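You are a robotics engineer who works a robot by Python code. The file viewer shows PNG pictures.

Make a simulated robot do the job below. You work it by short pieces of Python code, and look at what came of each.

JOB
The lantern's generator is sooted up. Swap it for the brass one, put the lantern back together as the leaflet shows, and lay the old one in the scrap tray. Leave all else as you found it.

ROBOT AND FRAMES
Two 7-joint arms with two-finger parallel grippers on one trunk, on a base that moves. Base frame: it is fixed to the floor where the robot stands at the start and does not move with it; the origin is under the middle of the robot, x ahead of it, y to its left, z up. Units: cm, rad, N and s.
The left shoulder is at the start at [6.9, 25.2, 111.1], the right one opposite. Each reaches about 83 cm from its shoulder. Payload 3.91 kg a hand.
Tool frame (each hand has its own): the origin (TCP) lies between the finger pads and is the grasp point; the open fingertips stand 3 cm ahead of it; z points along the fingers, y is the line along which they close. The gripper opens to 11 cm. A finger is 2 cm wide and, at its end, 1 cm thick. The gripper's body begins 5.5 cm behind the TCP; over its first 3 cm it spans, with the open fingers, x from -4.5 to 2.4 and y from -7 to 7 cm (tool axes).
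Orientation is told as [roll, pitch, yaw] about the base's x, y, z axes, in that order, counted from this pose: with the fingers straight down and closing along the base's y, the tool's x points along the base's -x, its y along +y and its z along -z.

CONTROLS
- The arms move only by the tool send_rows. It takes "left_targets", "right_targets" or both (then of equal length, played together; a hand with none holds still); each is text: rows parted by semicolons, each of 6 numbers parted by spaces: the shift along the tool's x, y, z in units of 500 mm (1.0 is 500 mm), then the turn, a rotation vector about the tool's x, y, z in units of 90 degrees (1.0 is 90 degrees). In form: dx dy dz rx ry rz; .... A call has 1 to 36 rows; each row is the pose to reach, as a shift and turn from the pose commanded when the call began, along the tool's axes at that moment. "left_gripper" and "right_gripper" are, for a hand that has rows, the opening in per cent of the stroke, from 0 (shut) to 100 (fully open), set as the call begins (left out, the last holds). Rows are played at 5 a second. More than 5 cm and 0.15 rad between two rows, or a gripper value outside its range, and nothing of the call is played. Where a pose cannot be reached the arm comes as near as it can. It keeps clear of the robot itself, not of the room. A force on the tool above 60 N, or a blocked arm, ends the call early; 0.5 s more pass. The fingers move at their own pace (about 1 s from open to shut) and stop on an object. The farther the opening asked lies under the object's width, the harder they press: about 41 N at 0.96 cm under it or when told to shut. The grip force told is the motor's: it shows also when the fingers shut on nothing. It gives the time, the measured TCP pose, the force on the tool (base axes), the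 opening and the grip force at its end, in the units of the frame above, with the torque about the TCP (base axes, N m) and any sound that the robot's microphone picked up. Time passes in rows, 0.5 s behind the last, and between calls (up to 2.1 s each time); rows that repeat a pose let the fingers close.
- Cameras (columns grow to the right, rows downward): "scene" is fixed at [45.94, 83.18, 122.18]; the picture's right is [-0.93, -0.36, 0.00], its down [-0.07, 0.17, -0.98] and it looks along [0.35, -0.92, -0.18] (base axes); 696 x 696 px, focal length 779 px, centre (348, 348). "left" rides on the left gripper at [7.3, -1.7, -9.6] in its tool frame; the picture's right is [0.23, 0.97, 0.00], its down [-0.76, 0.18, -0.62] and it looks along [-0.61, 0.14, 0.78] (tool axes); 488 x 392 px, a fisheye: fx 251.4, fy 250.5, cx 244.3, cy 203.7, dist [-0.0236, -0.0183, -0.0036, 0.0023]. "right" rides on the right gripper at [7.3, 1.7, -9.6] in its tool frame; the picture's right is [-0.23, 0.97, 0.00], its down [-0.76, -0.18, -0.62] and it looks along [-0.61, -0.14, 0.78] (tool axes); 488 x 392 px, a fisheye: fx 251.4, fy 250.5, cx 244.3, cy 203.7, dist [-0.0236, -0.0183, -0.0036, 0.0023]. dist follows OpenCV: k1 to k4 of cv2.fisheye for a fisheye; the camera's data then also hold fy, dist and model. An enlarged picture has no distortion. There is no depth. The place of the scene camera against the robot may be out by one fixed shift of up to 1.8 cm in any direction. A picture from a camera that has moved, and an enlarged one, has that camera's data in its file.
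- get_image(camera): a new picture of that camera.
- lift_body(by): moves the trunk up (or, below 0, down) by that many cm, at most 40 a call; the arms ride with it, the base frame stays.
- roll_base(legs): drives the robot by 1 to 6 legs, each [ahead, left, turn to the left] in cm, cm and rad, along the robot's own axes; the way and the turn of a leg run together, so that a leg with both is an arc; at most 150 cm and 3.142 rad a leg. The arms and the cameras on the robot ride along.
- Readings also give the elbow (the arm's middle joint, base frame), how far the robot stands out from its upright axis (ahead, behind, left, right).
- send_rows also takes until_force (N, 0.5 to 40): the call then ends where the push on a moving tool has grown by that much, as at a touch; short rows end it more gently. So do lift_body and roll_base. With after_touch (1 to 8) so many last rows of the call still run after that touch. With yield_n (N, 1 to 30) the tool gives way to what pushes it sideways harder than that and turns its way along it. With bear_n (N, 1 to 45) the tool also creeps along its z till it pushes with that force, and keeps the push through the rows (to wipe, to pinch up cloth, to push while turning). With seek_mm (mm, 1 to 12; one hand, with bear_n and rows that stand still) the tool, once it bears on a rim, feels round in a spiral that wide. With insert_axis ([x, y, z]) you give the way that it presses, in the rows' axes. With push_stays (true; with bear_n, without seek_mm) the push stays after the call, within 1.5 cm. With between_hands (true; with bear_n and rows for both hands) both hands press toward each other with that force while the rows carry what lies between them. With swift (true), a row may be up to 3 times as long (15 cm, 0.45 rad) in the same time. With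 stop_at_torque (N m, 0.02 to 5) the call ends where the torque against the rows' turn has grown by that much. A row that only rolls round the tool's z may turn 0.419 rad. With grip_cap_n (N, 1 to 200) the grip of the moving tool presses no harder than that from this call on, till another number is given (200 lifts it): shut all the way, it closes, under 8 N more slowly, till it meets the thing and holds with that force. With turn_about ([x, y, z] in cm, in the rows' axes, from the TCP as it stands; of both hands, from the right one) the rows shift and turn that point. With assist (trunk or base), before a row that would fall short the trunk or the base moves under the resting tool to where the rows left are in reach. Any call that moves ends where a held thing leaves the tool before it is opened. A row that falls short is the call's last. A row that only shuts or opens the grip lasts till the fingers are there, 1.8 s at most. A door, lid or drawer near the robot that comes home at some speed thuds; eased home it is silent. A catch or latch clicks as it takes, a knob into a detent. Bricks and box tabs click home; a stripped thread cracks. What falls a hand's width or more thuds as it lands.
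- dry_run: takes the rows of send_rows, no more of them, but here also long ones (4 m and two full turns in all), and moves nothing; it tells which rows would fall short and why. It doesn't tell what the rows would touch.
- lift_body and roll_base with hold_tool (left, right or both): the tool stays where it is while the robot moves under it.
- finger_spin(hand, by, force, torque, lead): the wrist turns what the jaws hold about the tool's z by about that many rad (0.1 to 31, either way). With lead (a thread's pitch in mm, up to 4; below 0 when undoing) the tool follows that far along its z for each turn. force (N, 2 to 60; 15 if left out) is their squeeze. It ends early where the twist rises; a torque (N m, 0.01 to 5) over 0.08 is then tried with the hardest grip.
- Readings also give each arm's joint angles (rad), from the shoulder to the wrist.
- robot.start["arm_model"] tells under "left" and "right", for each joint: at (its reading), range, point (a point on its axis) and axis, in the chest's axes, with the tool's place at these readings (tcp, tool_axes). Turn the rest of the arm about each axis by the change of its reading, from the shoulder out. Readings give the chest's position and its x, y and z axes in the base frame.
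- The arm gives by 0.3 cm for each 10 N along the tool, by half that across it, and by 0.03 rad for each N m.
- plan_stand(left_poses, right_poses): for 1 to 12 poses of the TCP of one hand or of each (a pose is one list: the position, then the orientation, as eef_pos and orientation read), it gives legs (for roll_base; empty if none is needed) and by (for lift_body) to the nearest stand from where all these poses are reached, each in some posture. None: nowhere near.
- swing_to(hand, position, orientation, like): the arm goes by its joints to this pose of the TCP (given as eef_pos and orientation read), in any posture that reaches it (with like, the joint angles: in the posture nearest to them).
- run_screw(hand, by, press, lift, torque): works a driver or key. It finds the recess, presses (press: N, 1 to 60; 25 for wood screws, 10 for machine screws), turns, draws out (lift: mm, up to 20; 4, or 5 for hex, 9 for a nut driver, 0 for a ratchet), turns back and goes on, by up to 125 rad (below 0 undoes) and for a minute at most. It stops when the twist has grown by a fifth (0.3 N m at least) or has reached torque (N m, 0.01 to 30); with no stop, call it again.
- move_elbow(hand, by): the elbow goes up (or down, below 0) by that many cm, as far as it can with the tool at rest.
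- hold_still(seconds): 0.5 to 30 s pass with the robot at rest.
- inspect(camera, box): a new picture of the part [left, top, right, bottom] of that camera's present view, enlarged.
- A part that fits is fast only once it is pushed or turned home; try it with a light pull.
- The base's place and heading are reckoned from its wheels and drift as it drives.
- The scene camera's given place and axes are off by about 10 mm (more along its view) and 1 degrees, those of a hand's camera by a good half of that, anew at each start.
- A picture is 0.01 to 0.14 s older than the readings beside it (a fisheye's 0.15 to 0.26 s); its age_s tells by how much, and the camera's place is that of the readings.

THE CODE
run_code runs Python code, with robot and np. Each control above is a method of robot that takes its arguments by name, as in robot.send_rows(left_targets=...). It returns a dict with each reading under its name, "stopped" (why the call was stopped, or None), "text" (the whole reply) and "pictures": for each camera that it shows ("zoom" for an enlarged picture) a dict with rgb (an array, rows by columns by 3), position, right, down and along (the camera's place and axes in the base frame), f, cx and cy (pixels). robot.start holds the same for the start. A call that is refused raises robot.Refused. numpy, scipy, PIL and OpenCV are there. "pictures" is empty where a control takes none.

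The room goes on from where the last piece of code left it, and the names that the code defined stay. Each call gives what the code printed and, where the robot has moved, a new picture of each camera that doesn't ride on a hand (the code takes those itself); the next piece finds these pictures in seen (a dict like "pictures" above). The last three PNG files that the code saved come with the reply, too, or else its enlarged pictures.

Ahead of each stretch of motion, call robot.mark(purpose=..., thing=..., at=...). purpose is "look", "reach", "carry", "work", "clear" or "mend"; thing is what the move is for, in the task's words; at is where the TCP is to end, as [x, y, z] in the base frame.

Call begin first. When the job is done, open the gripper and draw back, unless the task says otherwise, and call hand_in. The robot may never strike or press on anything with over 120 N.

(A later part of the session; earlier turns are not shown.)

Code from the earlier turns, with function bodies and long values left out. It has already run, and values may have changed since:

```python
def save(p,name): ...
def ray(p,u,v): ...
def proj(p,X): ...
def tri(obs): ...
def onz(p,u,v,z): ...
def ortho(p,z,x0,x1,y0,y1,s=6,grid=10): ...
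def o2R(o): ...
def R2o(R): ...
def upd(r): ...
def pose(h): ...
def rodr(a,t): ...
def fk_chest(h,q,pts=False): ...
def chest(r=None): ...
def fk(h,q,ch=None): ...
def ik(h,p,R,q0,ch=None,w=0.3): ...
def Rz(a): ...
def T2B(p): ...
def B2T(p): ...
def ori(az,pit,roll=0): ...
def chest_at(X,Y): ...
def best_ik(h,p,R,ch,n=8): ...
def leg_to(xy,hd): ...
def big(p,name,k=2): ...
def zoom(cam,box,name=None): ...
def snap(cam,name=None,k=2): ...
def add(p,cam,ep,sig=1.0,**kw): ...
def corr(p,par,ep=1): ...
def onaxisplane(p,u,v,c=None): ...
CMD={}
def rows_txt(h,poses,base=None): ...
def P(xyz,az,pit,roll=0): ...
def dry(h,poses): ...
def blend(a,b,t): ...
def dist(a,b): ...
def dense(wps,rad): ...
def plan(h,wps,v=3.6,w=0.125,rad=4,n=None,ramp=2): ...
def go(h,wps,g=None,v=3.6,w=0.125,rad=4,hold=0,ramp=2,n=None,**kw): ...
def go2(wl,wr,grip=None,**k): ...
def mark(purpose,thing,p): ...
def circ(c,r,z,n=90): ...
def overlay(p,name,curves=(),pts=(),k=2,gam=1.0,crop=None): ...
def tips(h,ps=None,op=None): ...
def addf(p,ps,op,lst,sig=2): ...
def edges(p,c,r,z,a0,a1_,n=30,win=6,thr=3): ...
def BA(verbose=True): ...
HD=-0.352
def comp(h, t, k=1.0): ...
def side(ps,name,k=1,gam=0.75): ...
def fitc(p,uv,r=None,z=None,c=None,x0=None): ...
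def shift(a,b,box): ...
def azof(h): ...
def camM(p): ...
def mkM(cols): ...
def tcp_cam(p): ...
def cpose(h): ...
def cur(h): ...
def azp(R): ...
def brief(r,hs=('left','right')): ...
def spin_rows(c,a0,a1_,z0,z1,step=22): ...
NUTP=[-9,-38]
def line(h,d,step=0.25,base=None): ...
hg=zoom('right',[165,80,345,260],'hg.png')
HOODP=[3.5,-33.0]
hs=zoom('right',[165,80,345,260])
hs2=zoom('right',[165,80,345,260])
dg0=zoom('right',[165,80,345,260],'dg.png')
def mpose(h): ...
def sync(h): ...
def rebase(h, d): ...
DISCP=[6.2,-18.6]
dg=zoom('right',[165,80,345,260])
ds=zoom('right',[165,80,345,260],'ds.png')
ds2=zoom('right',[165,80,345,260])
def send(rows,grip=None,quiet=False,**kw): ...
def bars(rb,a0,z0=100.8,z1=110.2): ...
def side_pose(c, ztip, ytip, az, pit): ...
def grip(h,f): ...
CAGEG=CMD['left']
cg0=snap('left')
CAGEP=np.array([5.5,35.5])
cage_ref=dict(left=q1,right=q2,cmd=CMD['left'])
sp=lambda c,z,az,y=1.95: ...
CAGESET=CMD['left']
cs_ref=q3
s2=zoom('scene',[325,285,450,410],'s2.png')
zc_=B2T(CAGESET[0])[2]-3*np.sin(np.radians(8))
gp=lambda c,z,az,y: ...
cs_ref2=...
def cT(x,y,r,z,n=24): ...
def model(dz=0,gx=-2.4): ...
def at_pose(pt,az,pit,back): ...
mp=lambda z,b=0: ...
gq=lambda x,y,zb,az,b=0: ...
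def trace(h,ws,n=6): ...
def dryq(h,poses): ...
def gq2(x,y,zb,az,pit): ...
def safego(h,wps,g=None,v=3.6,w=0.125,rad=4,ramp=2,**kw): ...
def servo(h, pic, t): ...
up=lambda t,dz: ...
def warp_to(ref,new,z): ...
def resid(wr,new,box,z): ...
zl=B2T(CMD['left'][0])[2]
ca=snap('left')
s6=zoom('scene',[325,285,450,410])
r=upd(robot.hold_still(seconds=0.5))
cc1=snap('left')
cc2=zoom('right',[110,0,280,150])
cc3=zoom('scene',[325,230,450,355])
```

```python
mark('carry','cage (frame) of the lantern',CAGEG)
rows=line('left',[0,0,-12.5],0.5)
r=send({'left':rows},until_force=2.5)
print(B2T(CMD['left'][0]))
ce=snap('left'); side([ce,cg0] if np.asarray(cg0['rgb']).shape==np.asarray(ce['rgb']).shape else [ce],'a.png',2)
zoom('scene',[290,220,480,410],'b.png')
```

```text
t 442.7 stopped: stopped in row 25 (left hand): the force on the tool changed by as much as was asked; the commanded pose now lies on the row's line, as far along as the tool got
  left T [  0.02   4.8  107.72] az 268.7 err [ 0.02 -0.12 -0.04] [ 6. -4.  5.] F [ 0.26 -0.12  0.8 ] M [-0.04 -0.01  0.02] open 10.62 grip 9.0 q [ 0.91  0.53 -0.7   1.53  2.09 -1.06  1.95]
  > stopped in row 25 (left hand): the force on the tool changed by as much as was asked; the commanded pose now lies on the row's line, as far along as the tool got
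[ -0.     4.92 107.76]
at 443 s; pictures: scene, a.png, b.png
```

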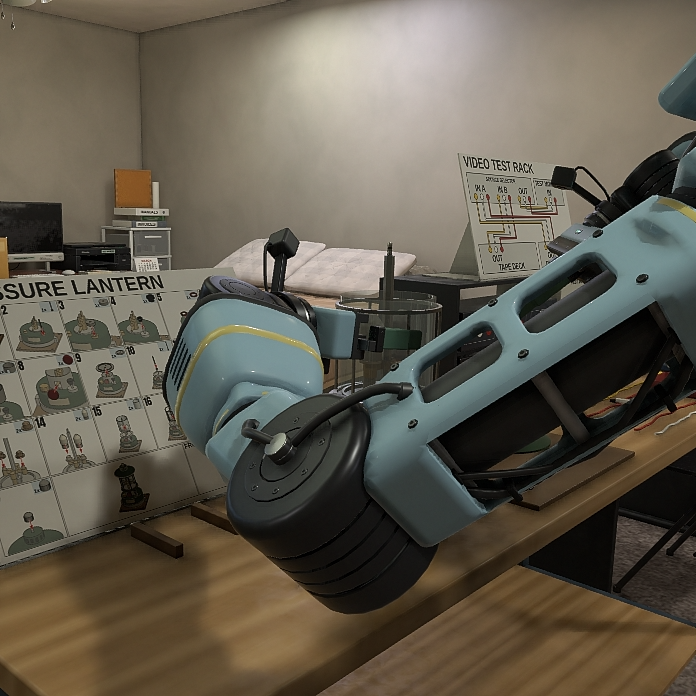

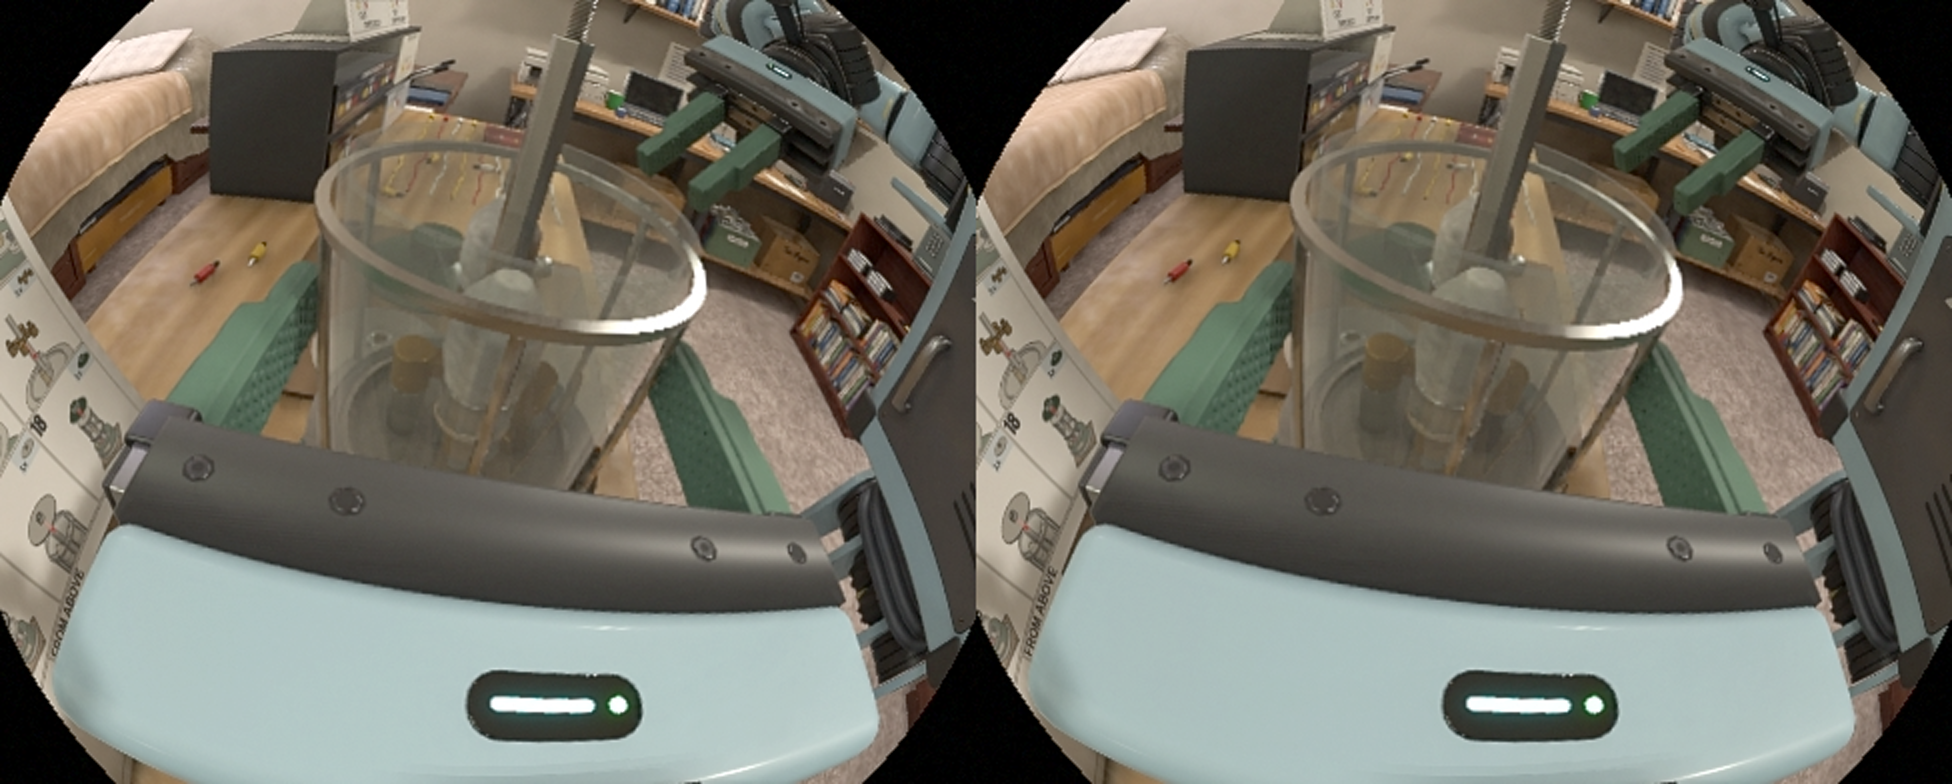

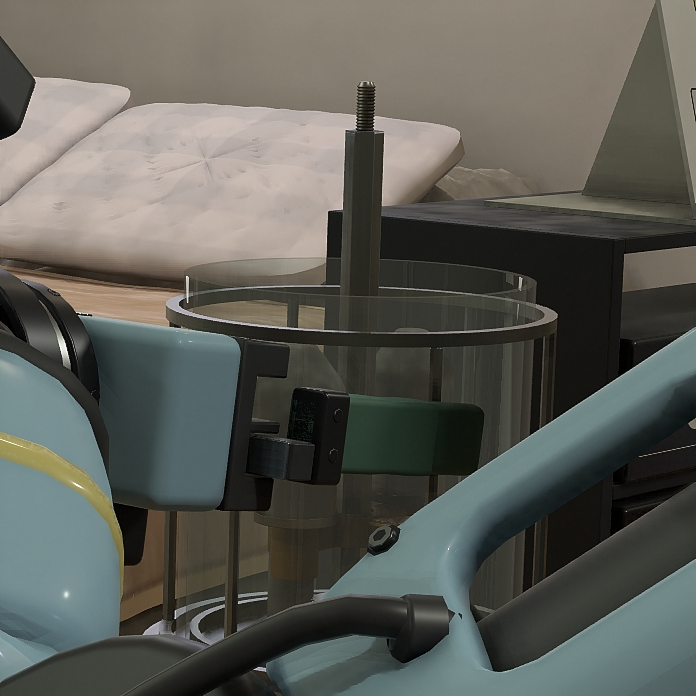

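```python
park=P([0,19,111],-90,12)
mark('clear','cage (frame) of the lantern',park)
r=send({'left':[cur('left')]},{'left':11})
c=cur('left')
w1_=(c[0]-6.5*c[1][:,2],c[1])
print(B2T(w1_[0]))
r=safego('left',[w1_,park],v=3.0,rad=3,hold=0) if False else safego('left',[w1_,park],v=3.0,rad=3)
robot.hold_still(seconds=0.5)
cf=snap('left'); cfr=snap('right'); side([cf,cfr],'a.png',2)
zoom('left',[170,60,330,220],'b.png')
```

```text
t 443.3 stopped: None
  left T [  0.02   4.81 107.72] az 268.7 err [ 0.02 -0.11 -0.04] [ 6. -4.  6.] F [0.42 0.1  0.34] M [-0.01 -0.   -0.03] open 10.99 grip 0.1 q [ 0.91  0.53 -0.7   1.53  2.09 -1.06  1.95]
[ -0.    11.36 108.67]
t 445.1 stopped: None
  left T [  0.  19. 111.] az 270.3 err [ 0.  0. -0.] [8. 0. 4.] F [ 0.28  0.1  -0.2 ] M [-0.04  0.01  0.02] open 10.99 grip 0.1 q [ 0.93  0.76 -0.56  1.48  2.22 -1.32  1.92]
at 446 s; pictures: scene, a.png, b.png
```

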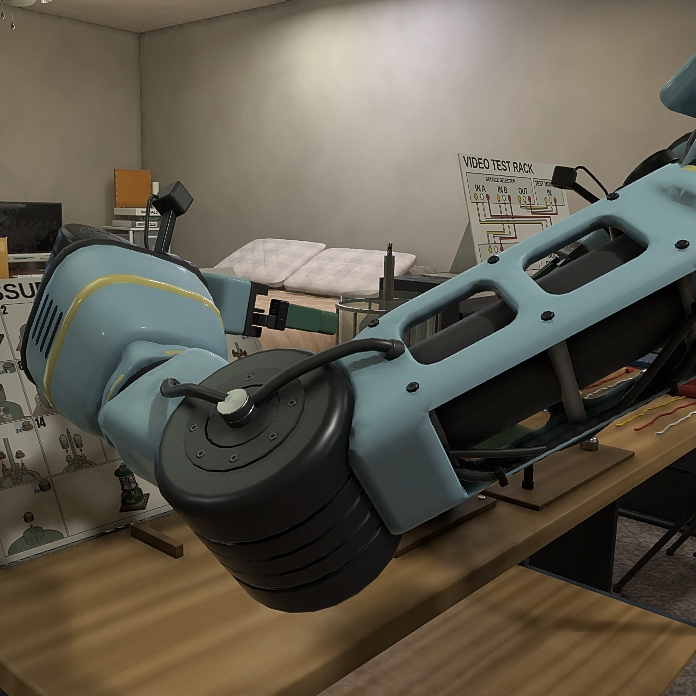

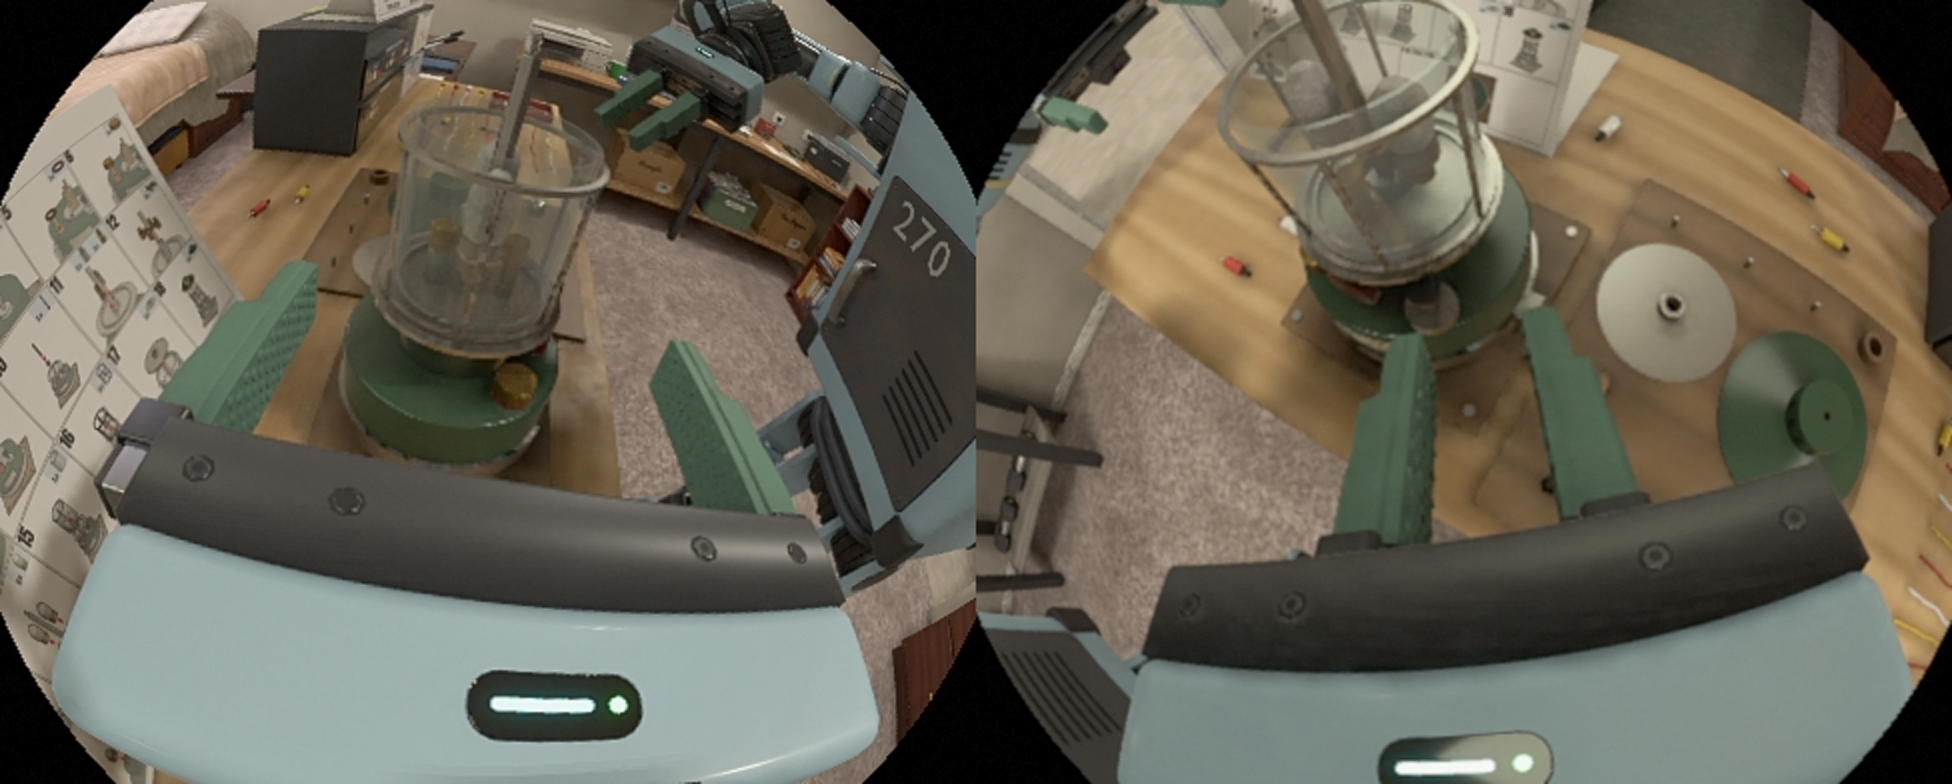

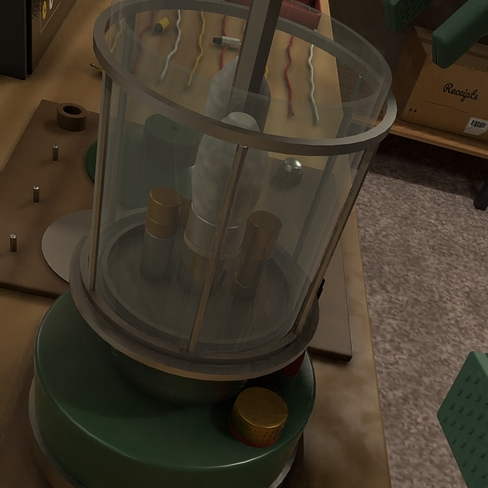

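```python
for nm in ['DISCSET','DISCG','HOODSET','HOODG','NUTSET']:
    t=globals()[nm]; print(nm,B2T(t[0]),azp(t[1]),np.round(t[1][:,2],3))
print(DISCP,HOODP,NUTP)
for nm in ['ds','ds2','dg','dg0','hg','hs','hs2']:
    p=globals()[nm]; print(nm,np.asarray(p['rgb']).shape,B2T(p['tcp'][0]) if 'tcp' in p else None,p.get('f'))
side([dg0,dg,ds,ds2] if len({np.asarray(x['rgb']).shape[0] for x in [dg0,dg,ds,ds2]})==1 else [dg,ds],'a.png',1)
side([hg,hs,hs2] if len({np.asarray(x['rgb']).shape[0] for x in [hg,hs,hs2]})==1 else [hg,hs],'b.png',1)
print(B2T(cur('right')[0]),azp(cur('right')[1]))
```

```text
DISCSET [  6.2  -18.6   90.66] 119.99999999999999 [-0.  0. -1.]
DISCG [ -0.1   -0.03 114.86] 120.29190116695631 [-0. -0. -1.]
HOODSET [  3.58 -33.16  92.77] 119.69389294139773 [-0.01  0.   -1.  ]
HOODG [  0.08  -0.06 117.65] 119.73169444901207 [-0.  0. -1.]
NUTSET [ -9.03 -38.01  89.87] 120.24211530187931 [ 0. -0. -1.]
[6.2, -18.6] [3.5, -33.0] [-9, -38]
ds (488, 488, 3) [  6.47 -18.61  90.73] 584.0
ds2 (488, 488, 3) [  6.45 -18.76  91.15] 584.0
dg (488, 488, 3) [ -0.03  -0.05 116.34] 584.0
dg0 (488, 488, 3) [ -0.2    0.18 114.73] 584.0
hg (488, 488, 3) [  0.16  -0.08 117.57] 584.0
hs (488, 488, 3) [  3.53 -33.23  92.86] 584.0
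hs2 (488, 488, 3) [  3.6  -33.13  93.26] 584.0
[-10.57 -13.36 111.46] 42.713565047959996
at 446 s; pictures: a.png, b.png
```

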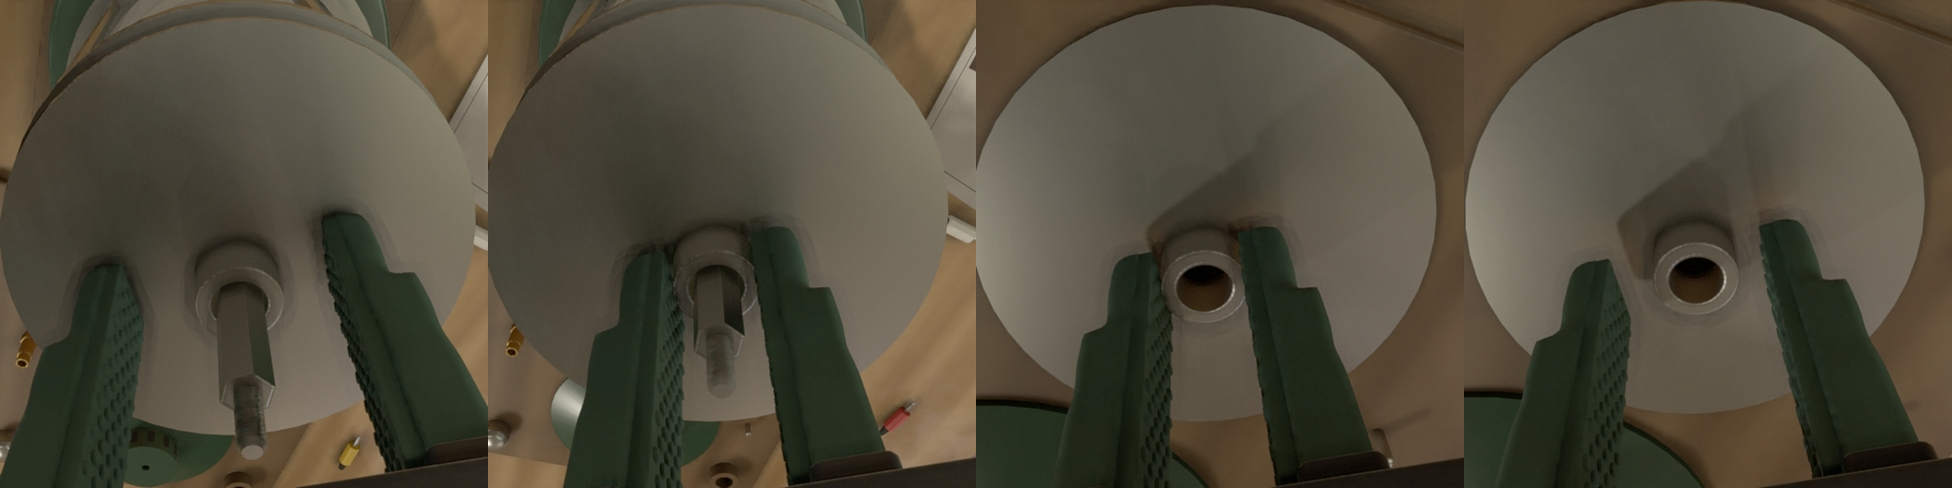

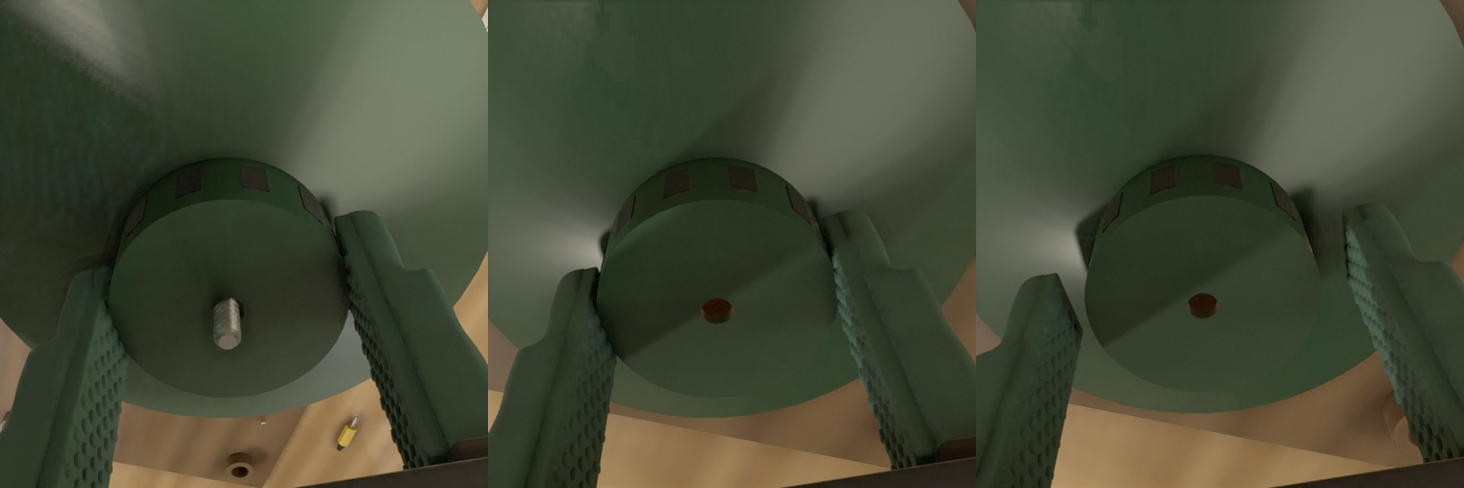

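```python
pre=P([*DISCP,91.2],120,90)
mark('reach','heat shield',P([*DISCP,90.25],120,90))
r=safego('right',[P([-5,-21,111],75,62),P([*DISCP,100],120,90),pre],g=3.8,rad=5)
robot.hold_still(seconds=0.5)
da=zoom('right',[165,80,345,260])
side([da,ds2],'a.png',2)
print(shift(ds2,da,[180,215,285,320]))
```

```text
t 449.4 stopped: None
  right T [  6.09 -18.6   91.25] az 120.1 err [-0.11 -0.    0.05] [ 4. -2.  1.] F [ 0.14  0.48 -0.9 ] M [-0.01  0.02 -0.02] open 3.81 grip 0.1 q [ 1.65  0.38 -1.91  1.16 -1.49  1.19 -1.31]
(1.0, -2.0, 0.97)
at 450 s; pictures: scene, a.png
```

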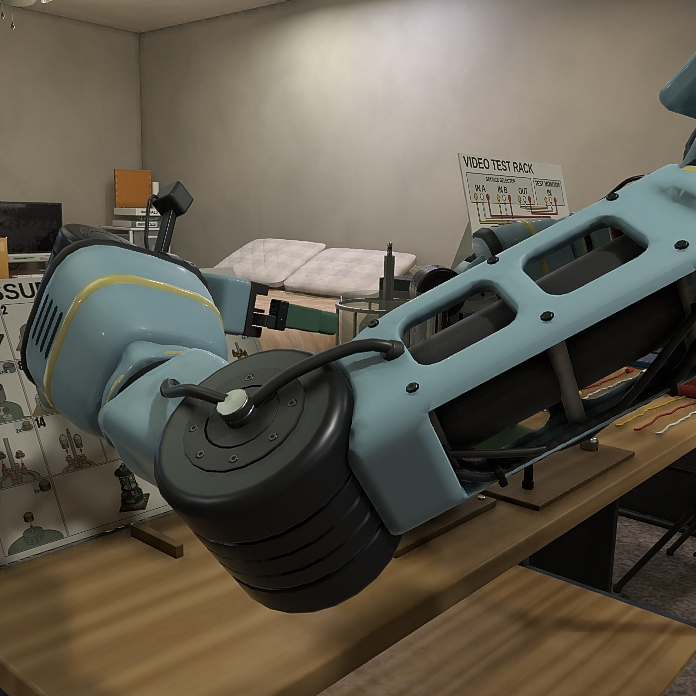

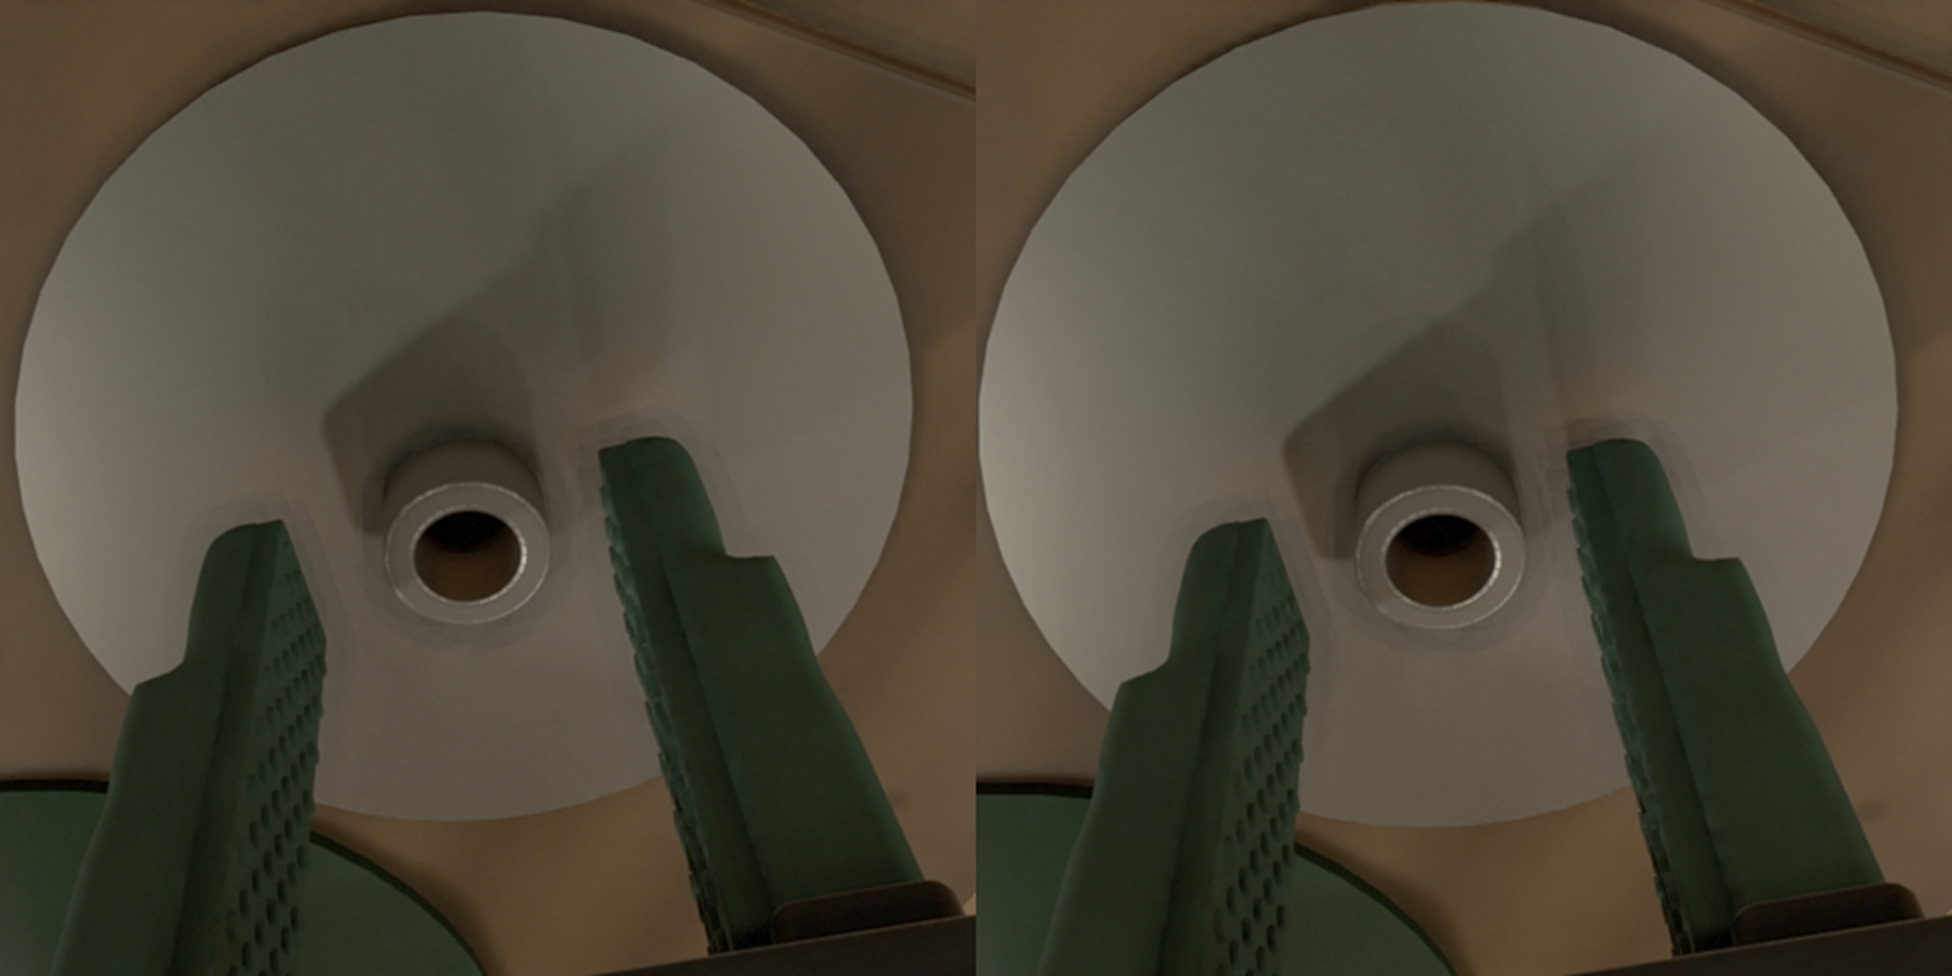

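```python
def fit_in_tool(p,r,z0,a0=0,a1=360,c0=None,win=10,n=60):
    tp,tR=tcp_cam(p)
    c=tp[:2] if c0 is None else c0; z=tp[2]-z0
    for it,wn in enumerate([win,5,3]):
        uv=edges(p,c,r,z,a0,a1,n,win=wn)
        g,res=fitc(p,uv,r=r,x0=[c[0],c[1],r,z]); c=g[:2]; z=g[3]
    X=np.array([c[0],c[1],z]); return (X-tp)@tR,B2T(X),res,len(uv)
for nm,z0 in [('da',4.4),('ds2',4.1),('ds',3.7),('dg',3.6),('dg0',3.1)]:
    print(nm,fit_in_tool(globals()[nm],6.0,z0,a0=20,a1=220), B2T(tcp_cam(globals()[nm])[0]))
```

```text
da (array([-0.29,  0.12,  4.38]), array([  6.35, -18.77,  86.92]), np.float64(0.004307756494128267), 58) [  6.09 -18.61  91.31]
ds2 (array([-0.13,  0.11,  4.06]), array([  6.63, -18.81,  86.91]), np.float64(0.004691306091299098), 48) [  6.48 -18.75  90.98]
ds (array([-0.14, -0.  ,  3.74]), array([  6.37, -18.77,  86.87]), np.float64(0.004106644711318641), 48) [  6.31 -18.64  90.61]
dg (array([-0.13, -0.01,  3.75]), array([  0.08,  -0.08, 112.64]), np.float64(0.006520061803991478), 45) [  0.02   0.04 116.39]
dg0 (array([-0.03,  0.13,  3.37]), array([ -0.1 ,   0.18, 111.53]), np.float64(0.020817972664047158), 25) [ -0.24   0.16 114.9 ]
at 450 s; pictures: none, as the robot has not moved
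```

```python
c=cur('right'); tg_=(c[0]+c[1]@np.array([-0.25,0.12,1.05]),c[1])
r=send({'right':[blend(c,tg_,0.5),tg_]},quiet=True)
r=grip('right',14)
DISCG2=cur('right')
db=zoom('right',[165,80,345,260]); print(fit_in_tool(db,6.0,3.3,20,220))
side([db,ds],'a.png',2)
```

```text
t 452.4 stopped: None
  right T [  6.4  -18.82  90.3 ] az 120.2 err [-0.02 -0.07  0.15] [ 5. -3.  3.] F [-0.11 -0.01  0.  ] M [-0.02  0.    0.05] open 2.0 grip 11.9 q [ 1.63  0.37 -1.91  1.13 -1.5   1.18 -1.32]
(array([-0.05, -0.01,  3.43]), array([  6.44, -18.85,  86.87]), np.float64(0.004479138152286579), 43)
at 452 s; pictures: scene, a.png
```

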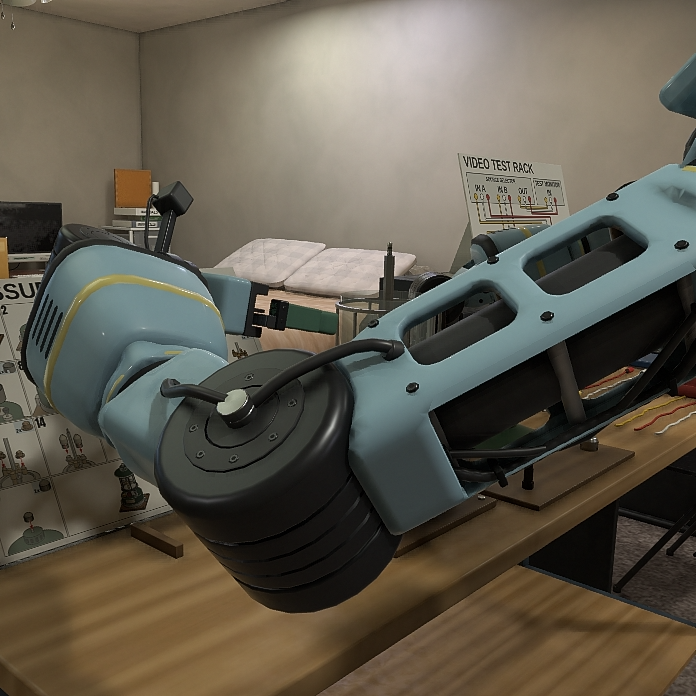

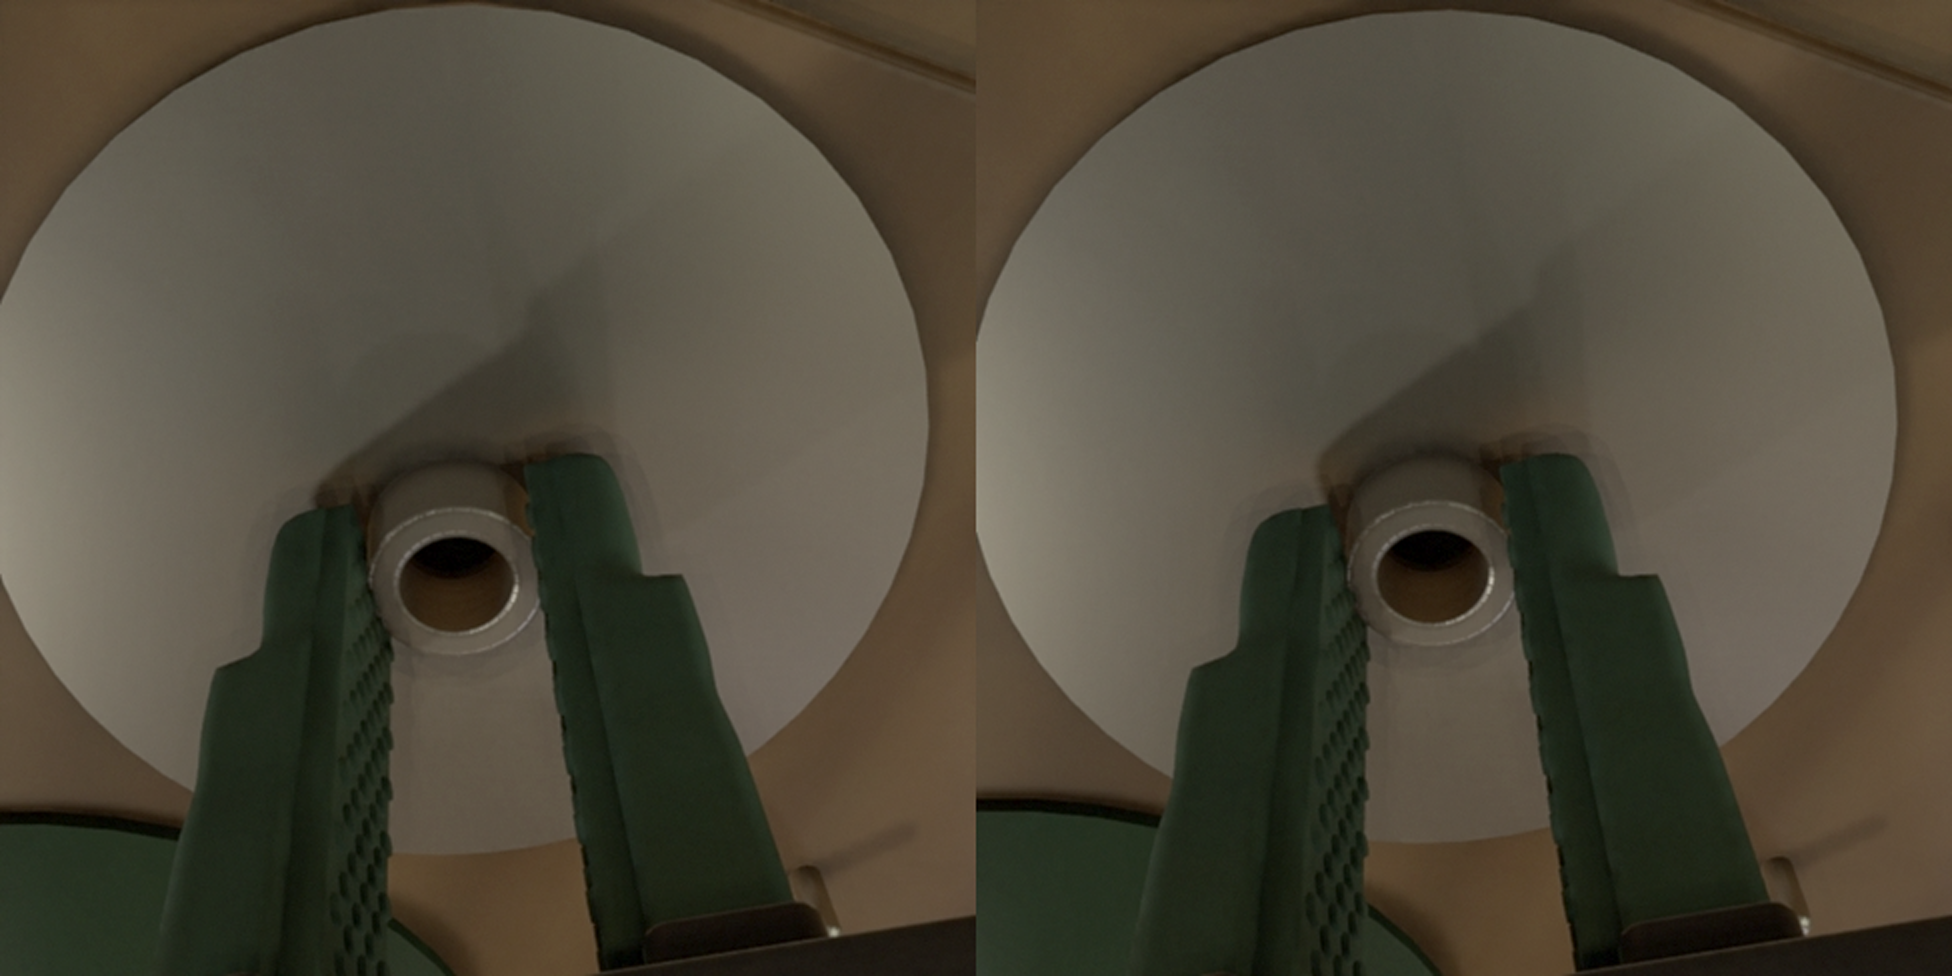

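```python
mark('carry','heat shield',P([0,0,115.1],120,90))
c=cur('right'); cT_=B2T(c[0])
r=safego('right',[P([cT_[0],cT_[1],108],120,90),P([4.5,-17,122.5],120,90),P([0,0,125.5],120,90),P([0,0,122.4],120,90)],v=3.2,rad=4)
robot.hold_still(seconds=0.5)
dc=zoom('right',[165,80,345,260]); print(fit_in_tool(dc,6.0,3.43,20,220))
dl=zoom('left',[210,0,330,120]); dsn=zoom('scene',[331,200,447,316])
side([dc,dl],'a.png',2); save(dsn,'b.png')
```

```text
t 456.7 stopped: None
  right T [ -0.18  -0.04 122.84] az 120.1 err [-0.18 -0.04  0.44] [ 5. -4.  2.] F [-0.44 -1.12 -0.8 ] M [-0.03  0.02 -0.04] open 2.0 grip 11.2 q [ 2.15  0.04 -1.69  1.11 -1.17  1.66 -1.03]
(array([-0.04, -0.01,  3.44]), array([  0.  ,  -0.03, 119.39]), np.float64(0.008888456812730167), 37)
at 457 s; pictures: scene, a.png, b.png
```

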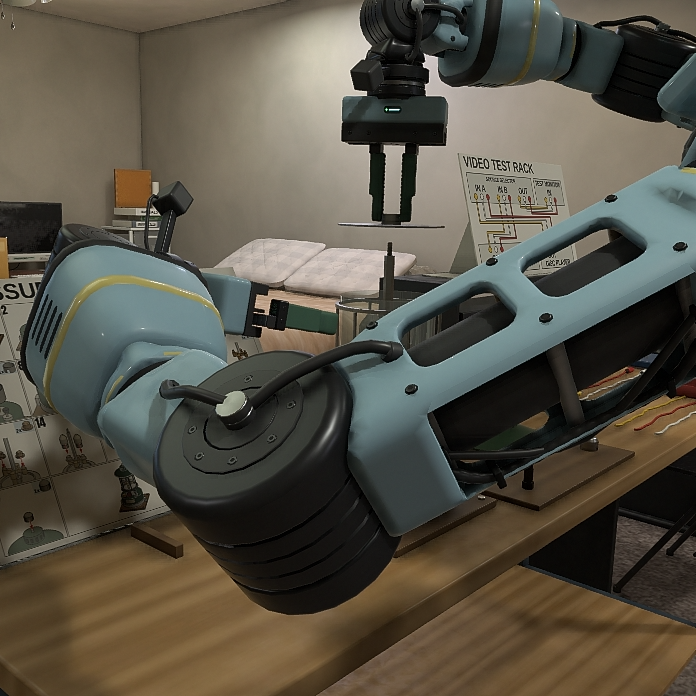

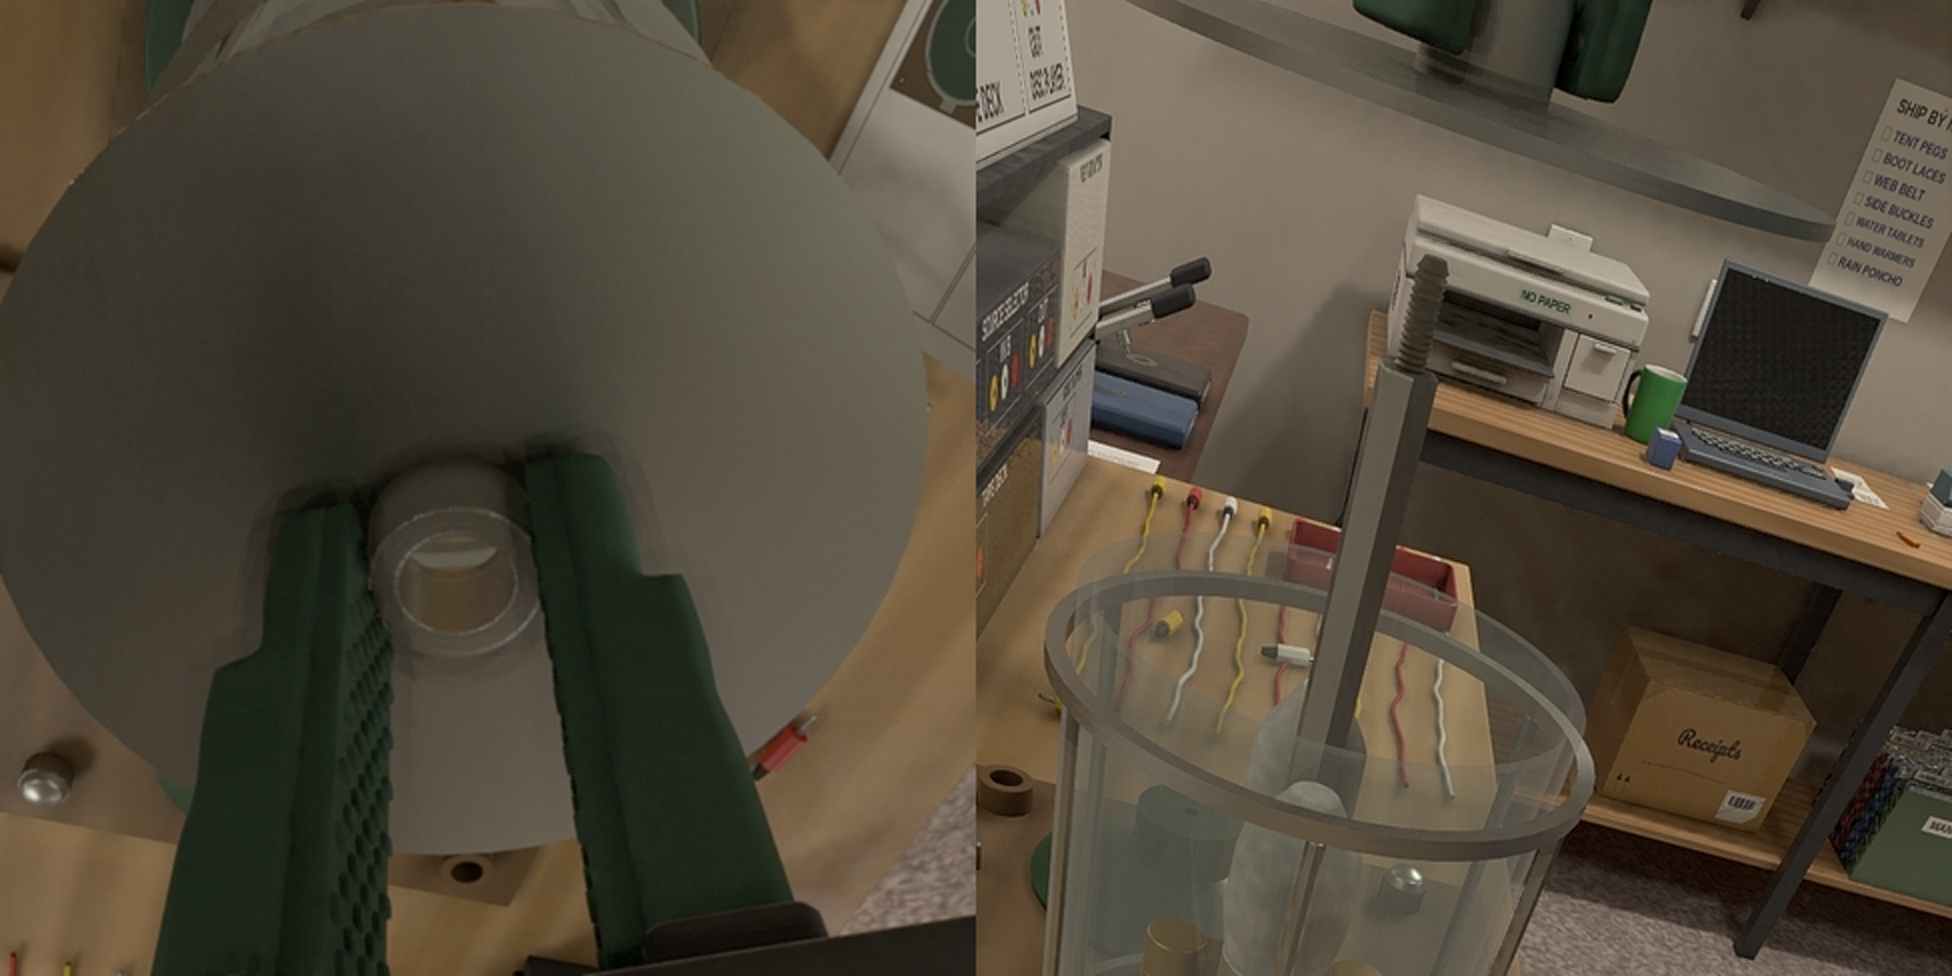

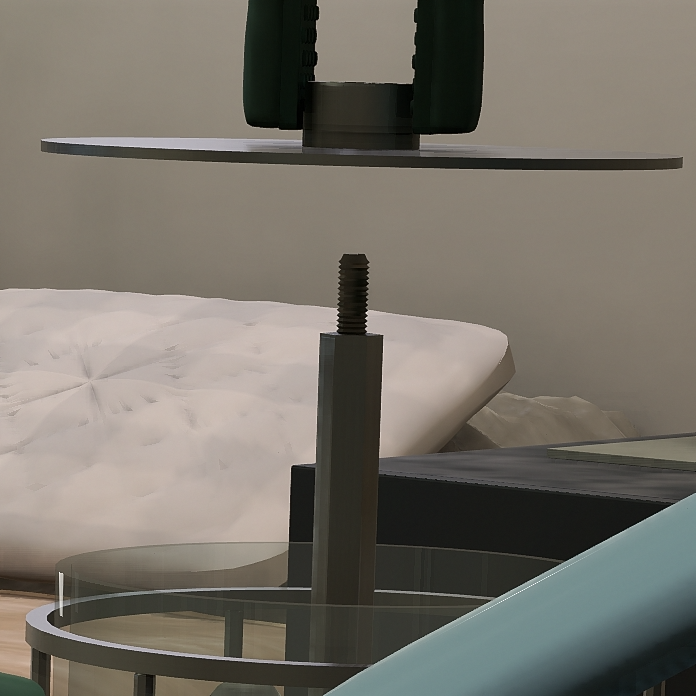

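```python
rebase('right',[-0.1,0,0.38])
dl2=zoom('left',[245,0,295,50]); ds3=zoom('scene',[366,205,414,290])
side([dl2],'a.png',2,0.6); side([ds3],'b.png',1.5,0.6)
print(np.asarray(dl2['rgb']).shape,np.asarray(ds3['rgb']).shape)
```

```text
(488, 488, 3) (696, 696, 3)
at 457 s; pictures: a.png, b.png
```

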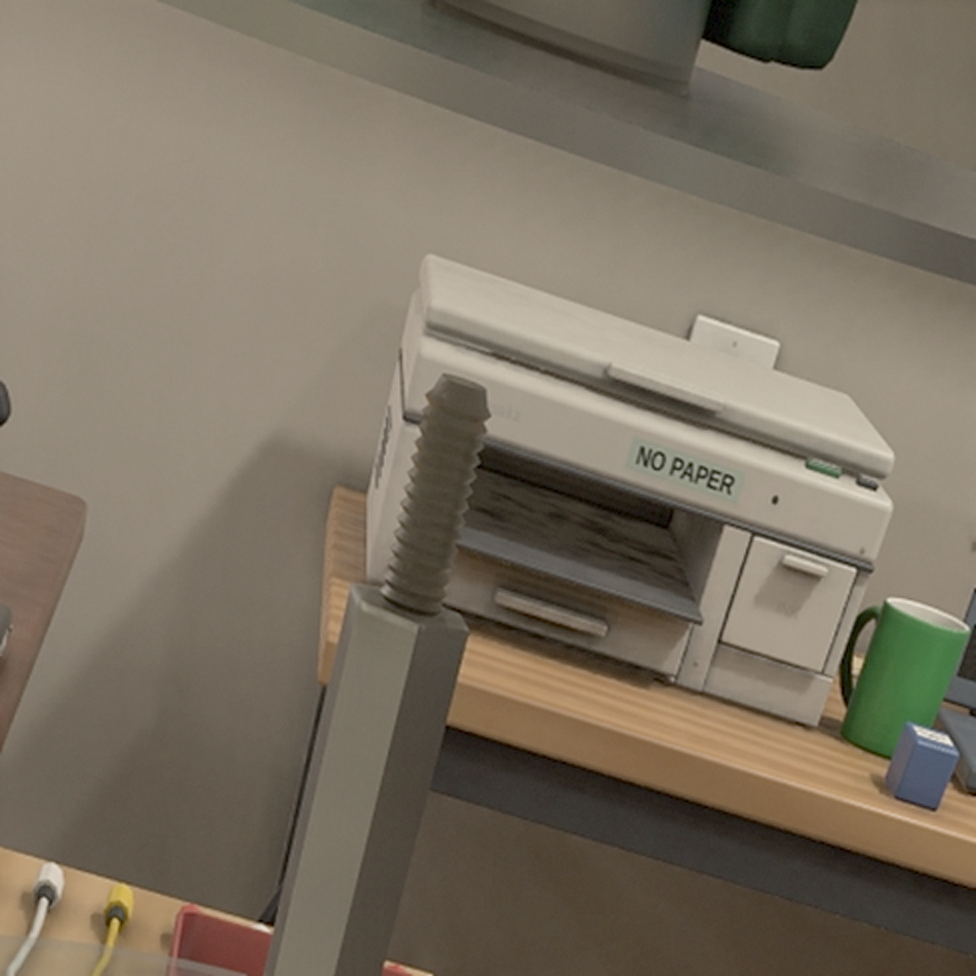

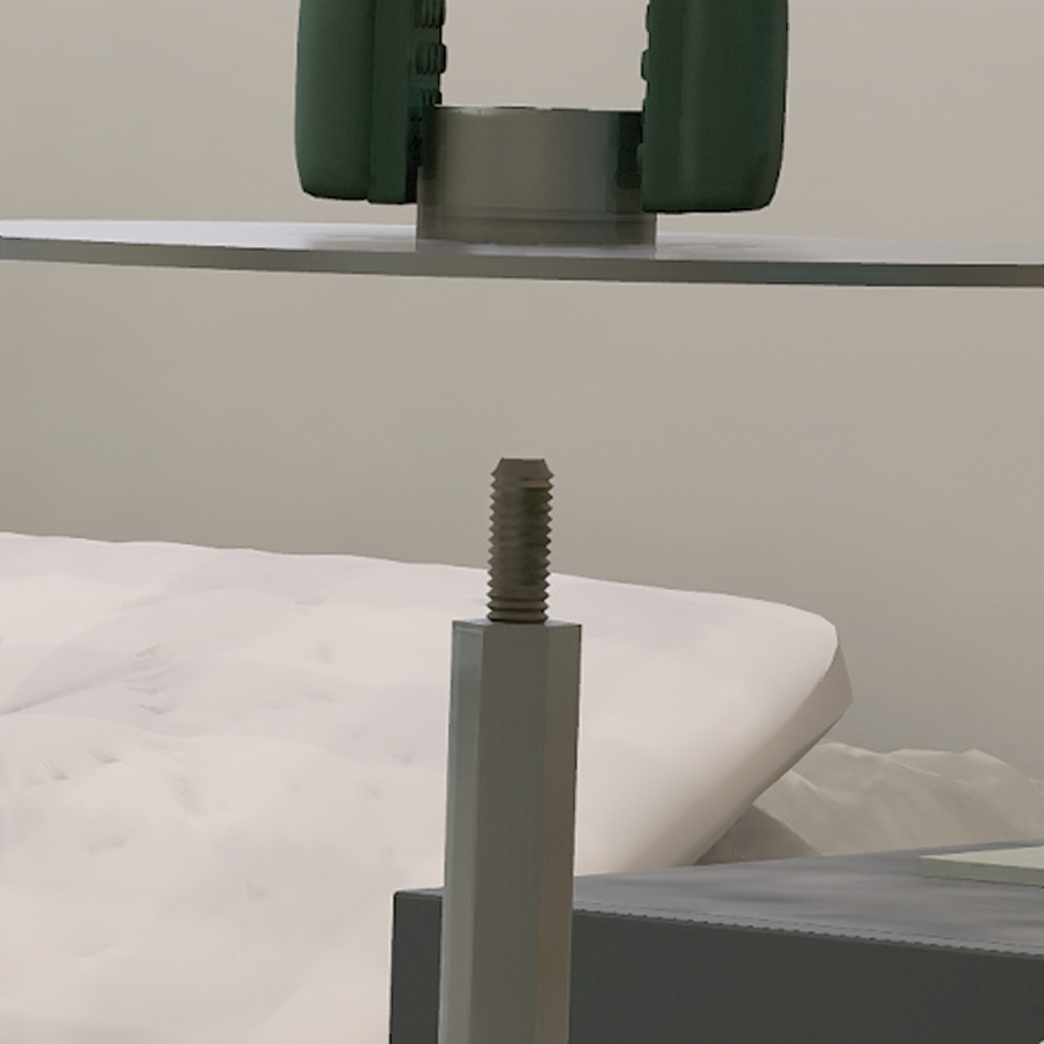

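```python
c=cur('right'); d=Rz(HD)@np.array([0.18,-0.10,0])
rows=[(c[0]+d*min(1,(i+1)/2)+np.array([0,0,-2.8*(i+1)/6]),c[1]) for i in range(6)]
r=send({'right':rows+[rows[-1]]},until_force=3)
dd=zoom('right',[215,150,295,230]); dl2=zoom('left',[245,0,295,50]); ds3=zoom('scene',[366,215,414,300])
side([dd,dl2],'a.png',2,0.6); side([ds3],'b.png',1.5,0.6)
```

```text
t 458.8 stopped: None
  right T [  0.04  -0.21 119.83] az 120.1 err [-0.04 -0.11 -0.15] [ 7. -4.  1.] F [-0.26  0.12 -0.2 ] M [-0.01 -0.    0.01] open 2.0 grip 11.6 q [ 2.11  0.06 -1.71  1.16 -1.2   1.61 -1.01]
at 459 s; pictures: scene, a.png, b.png
```

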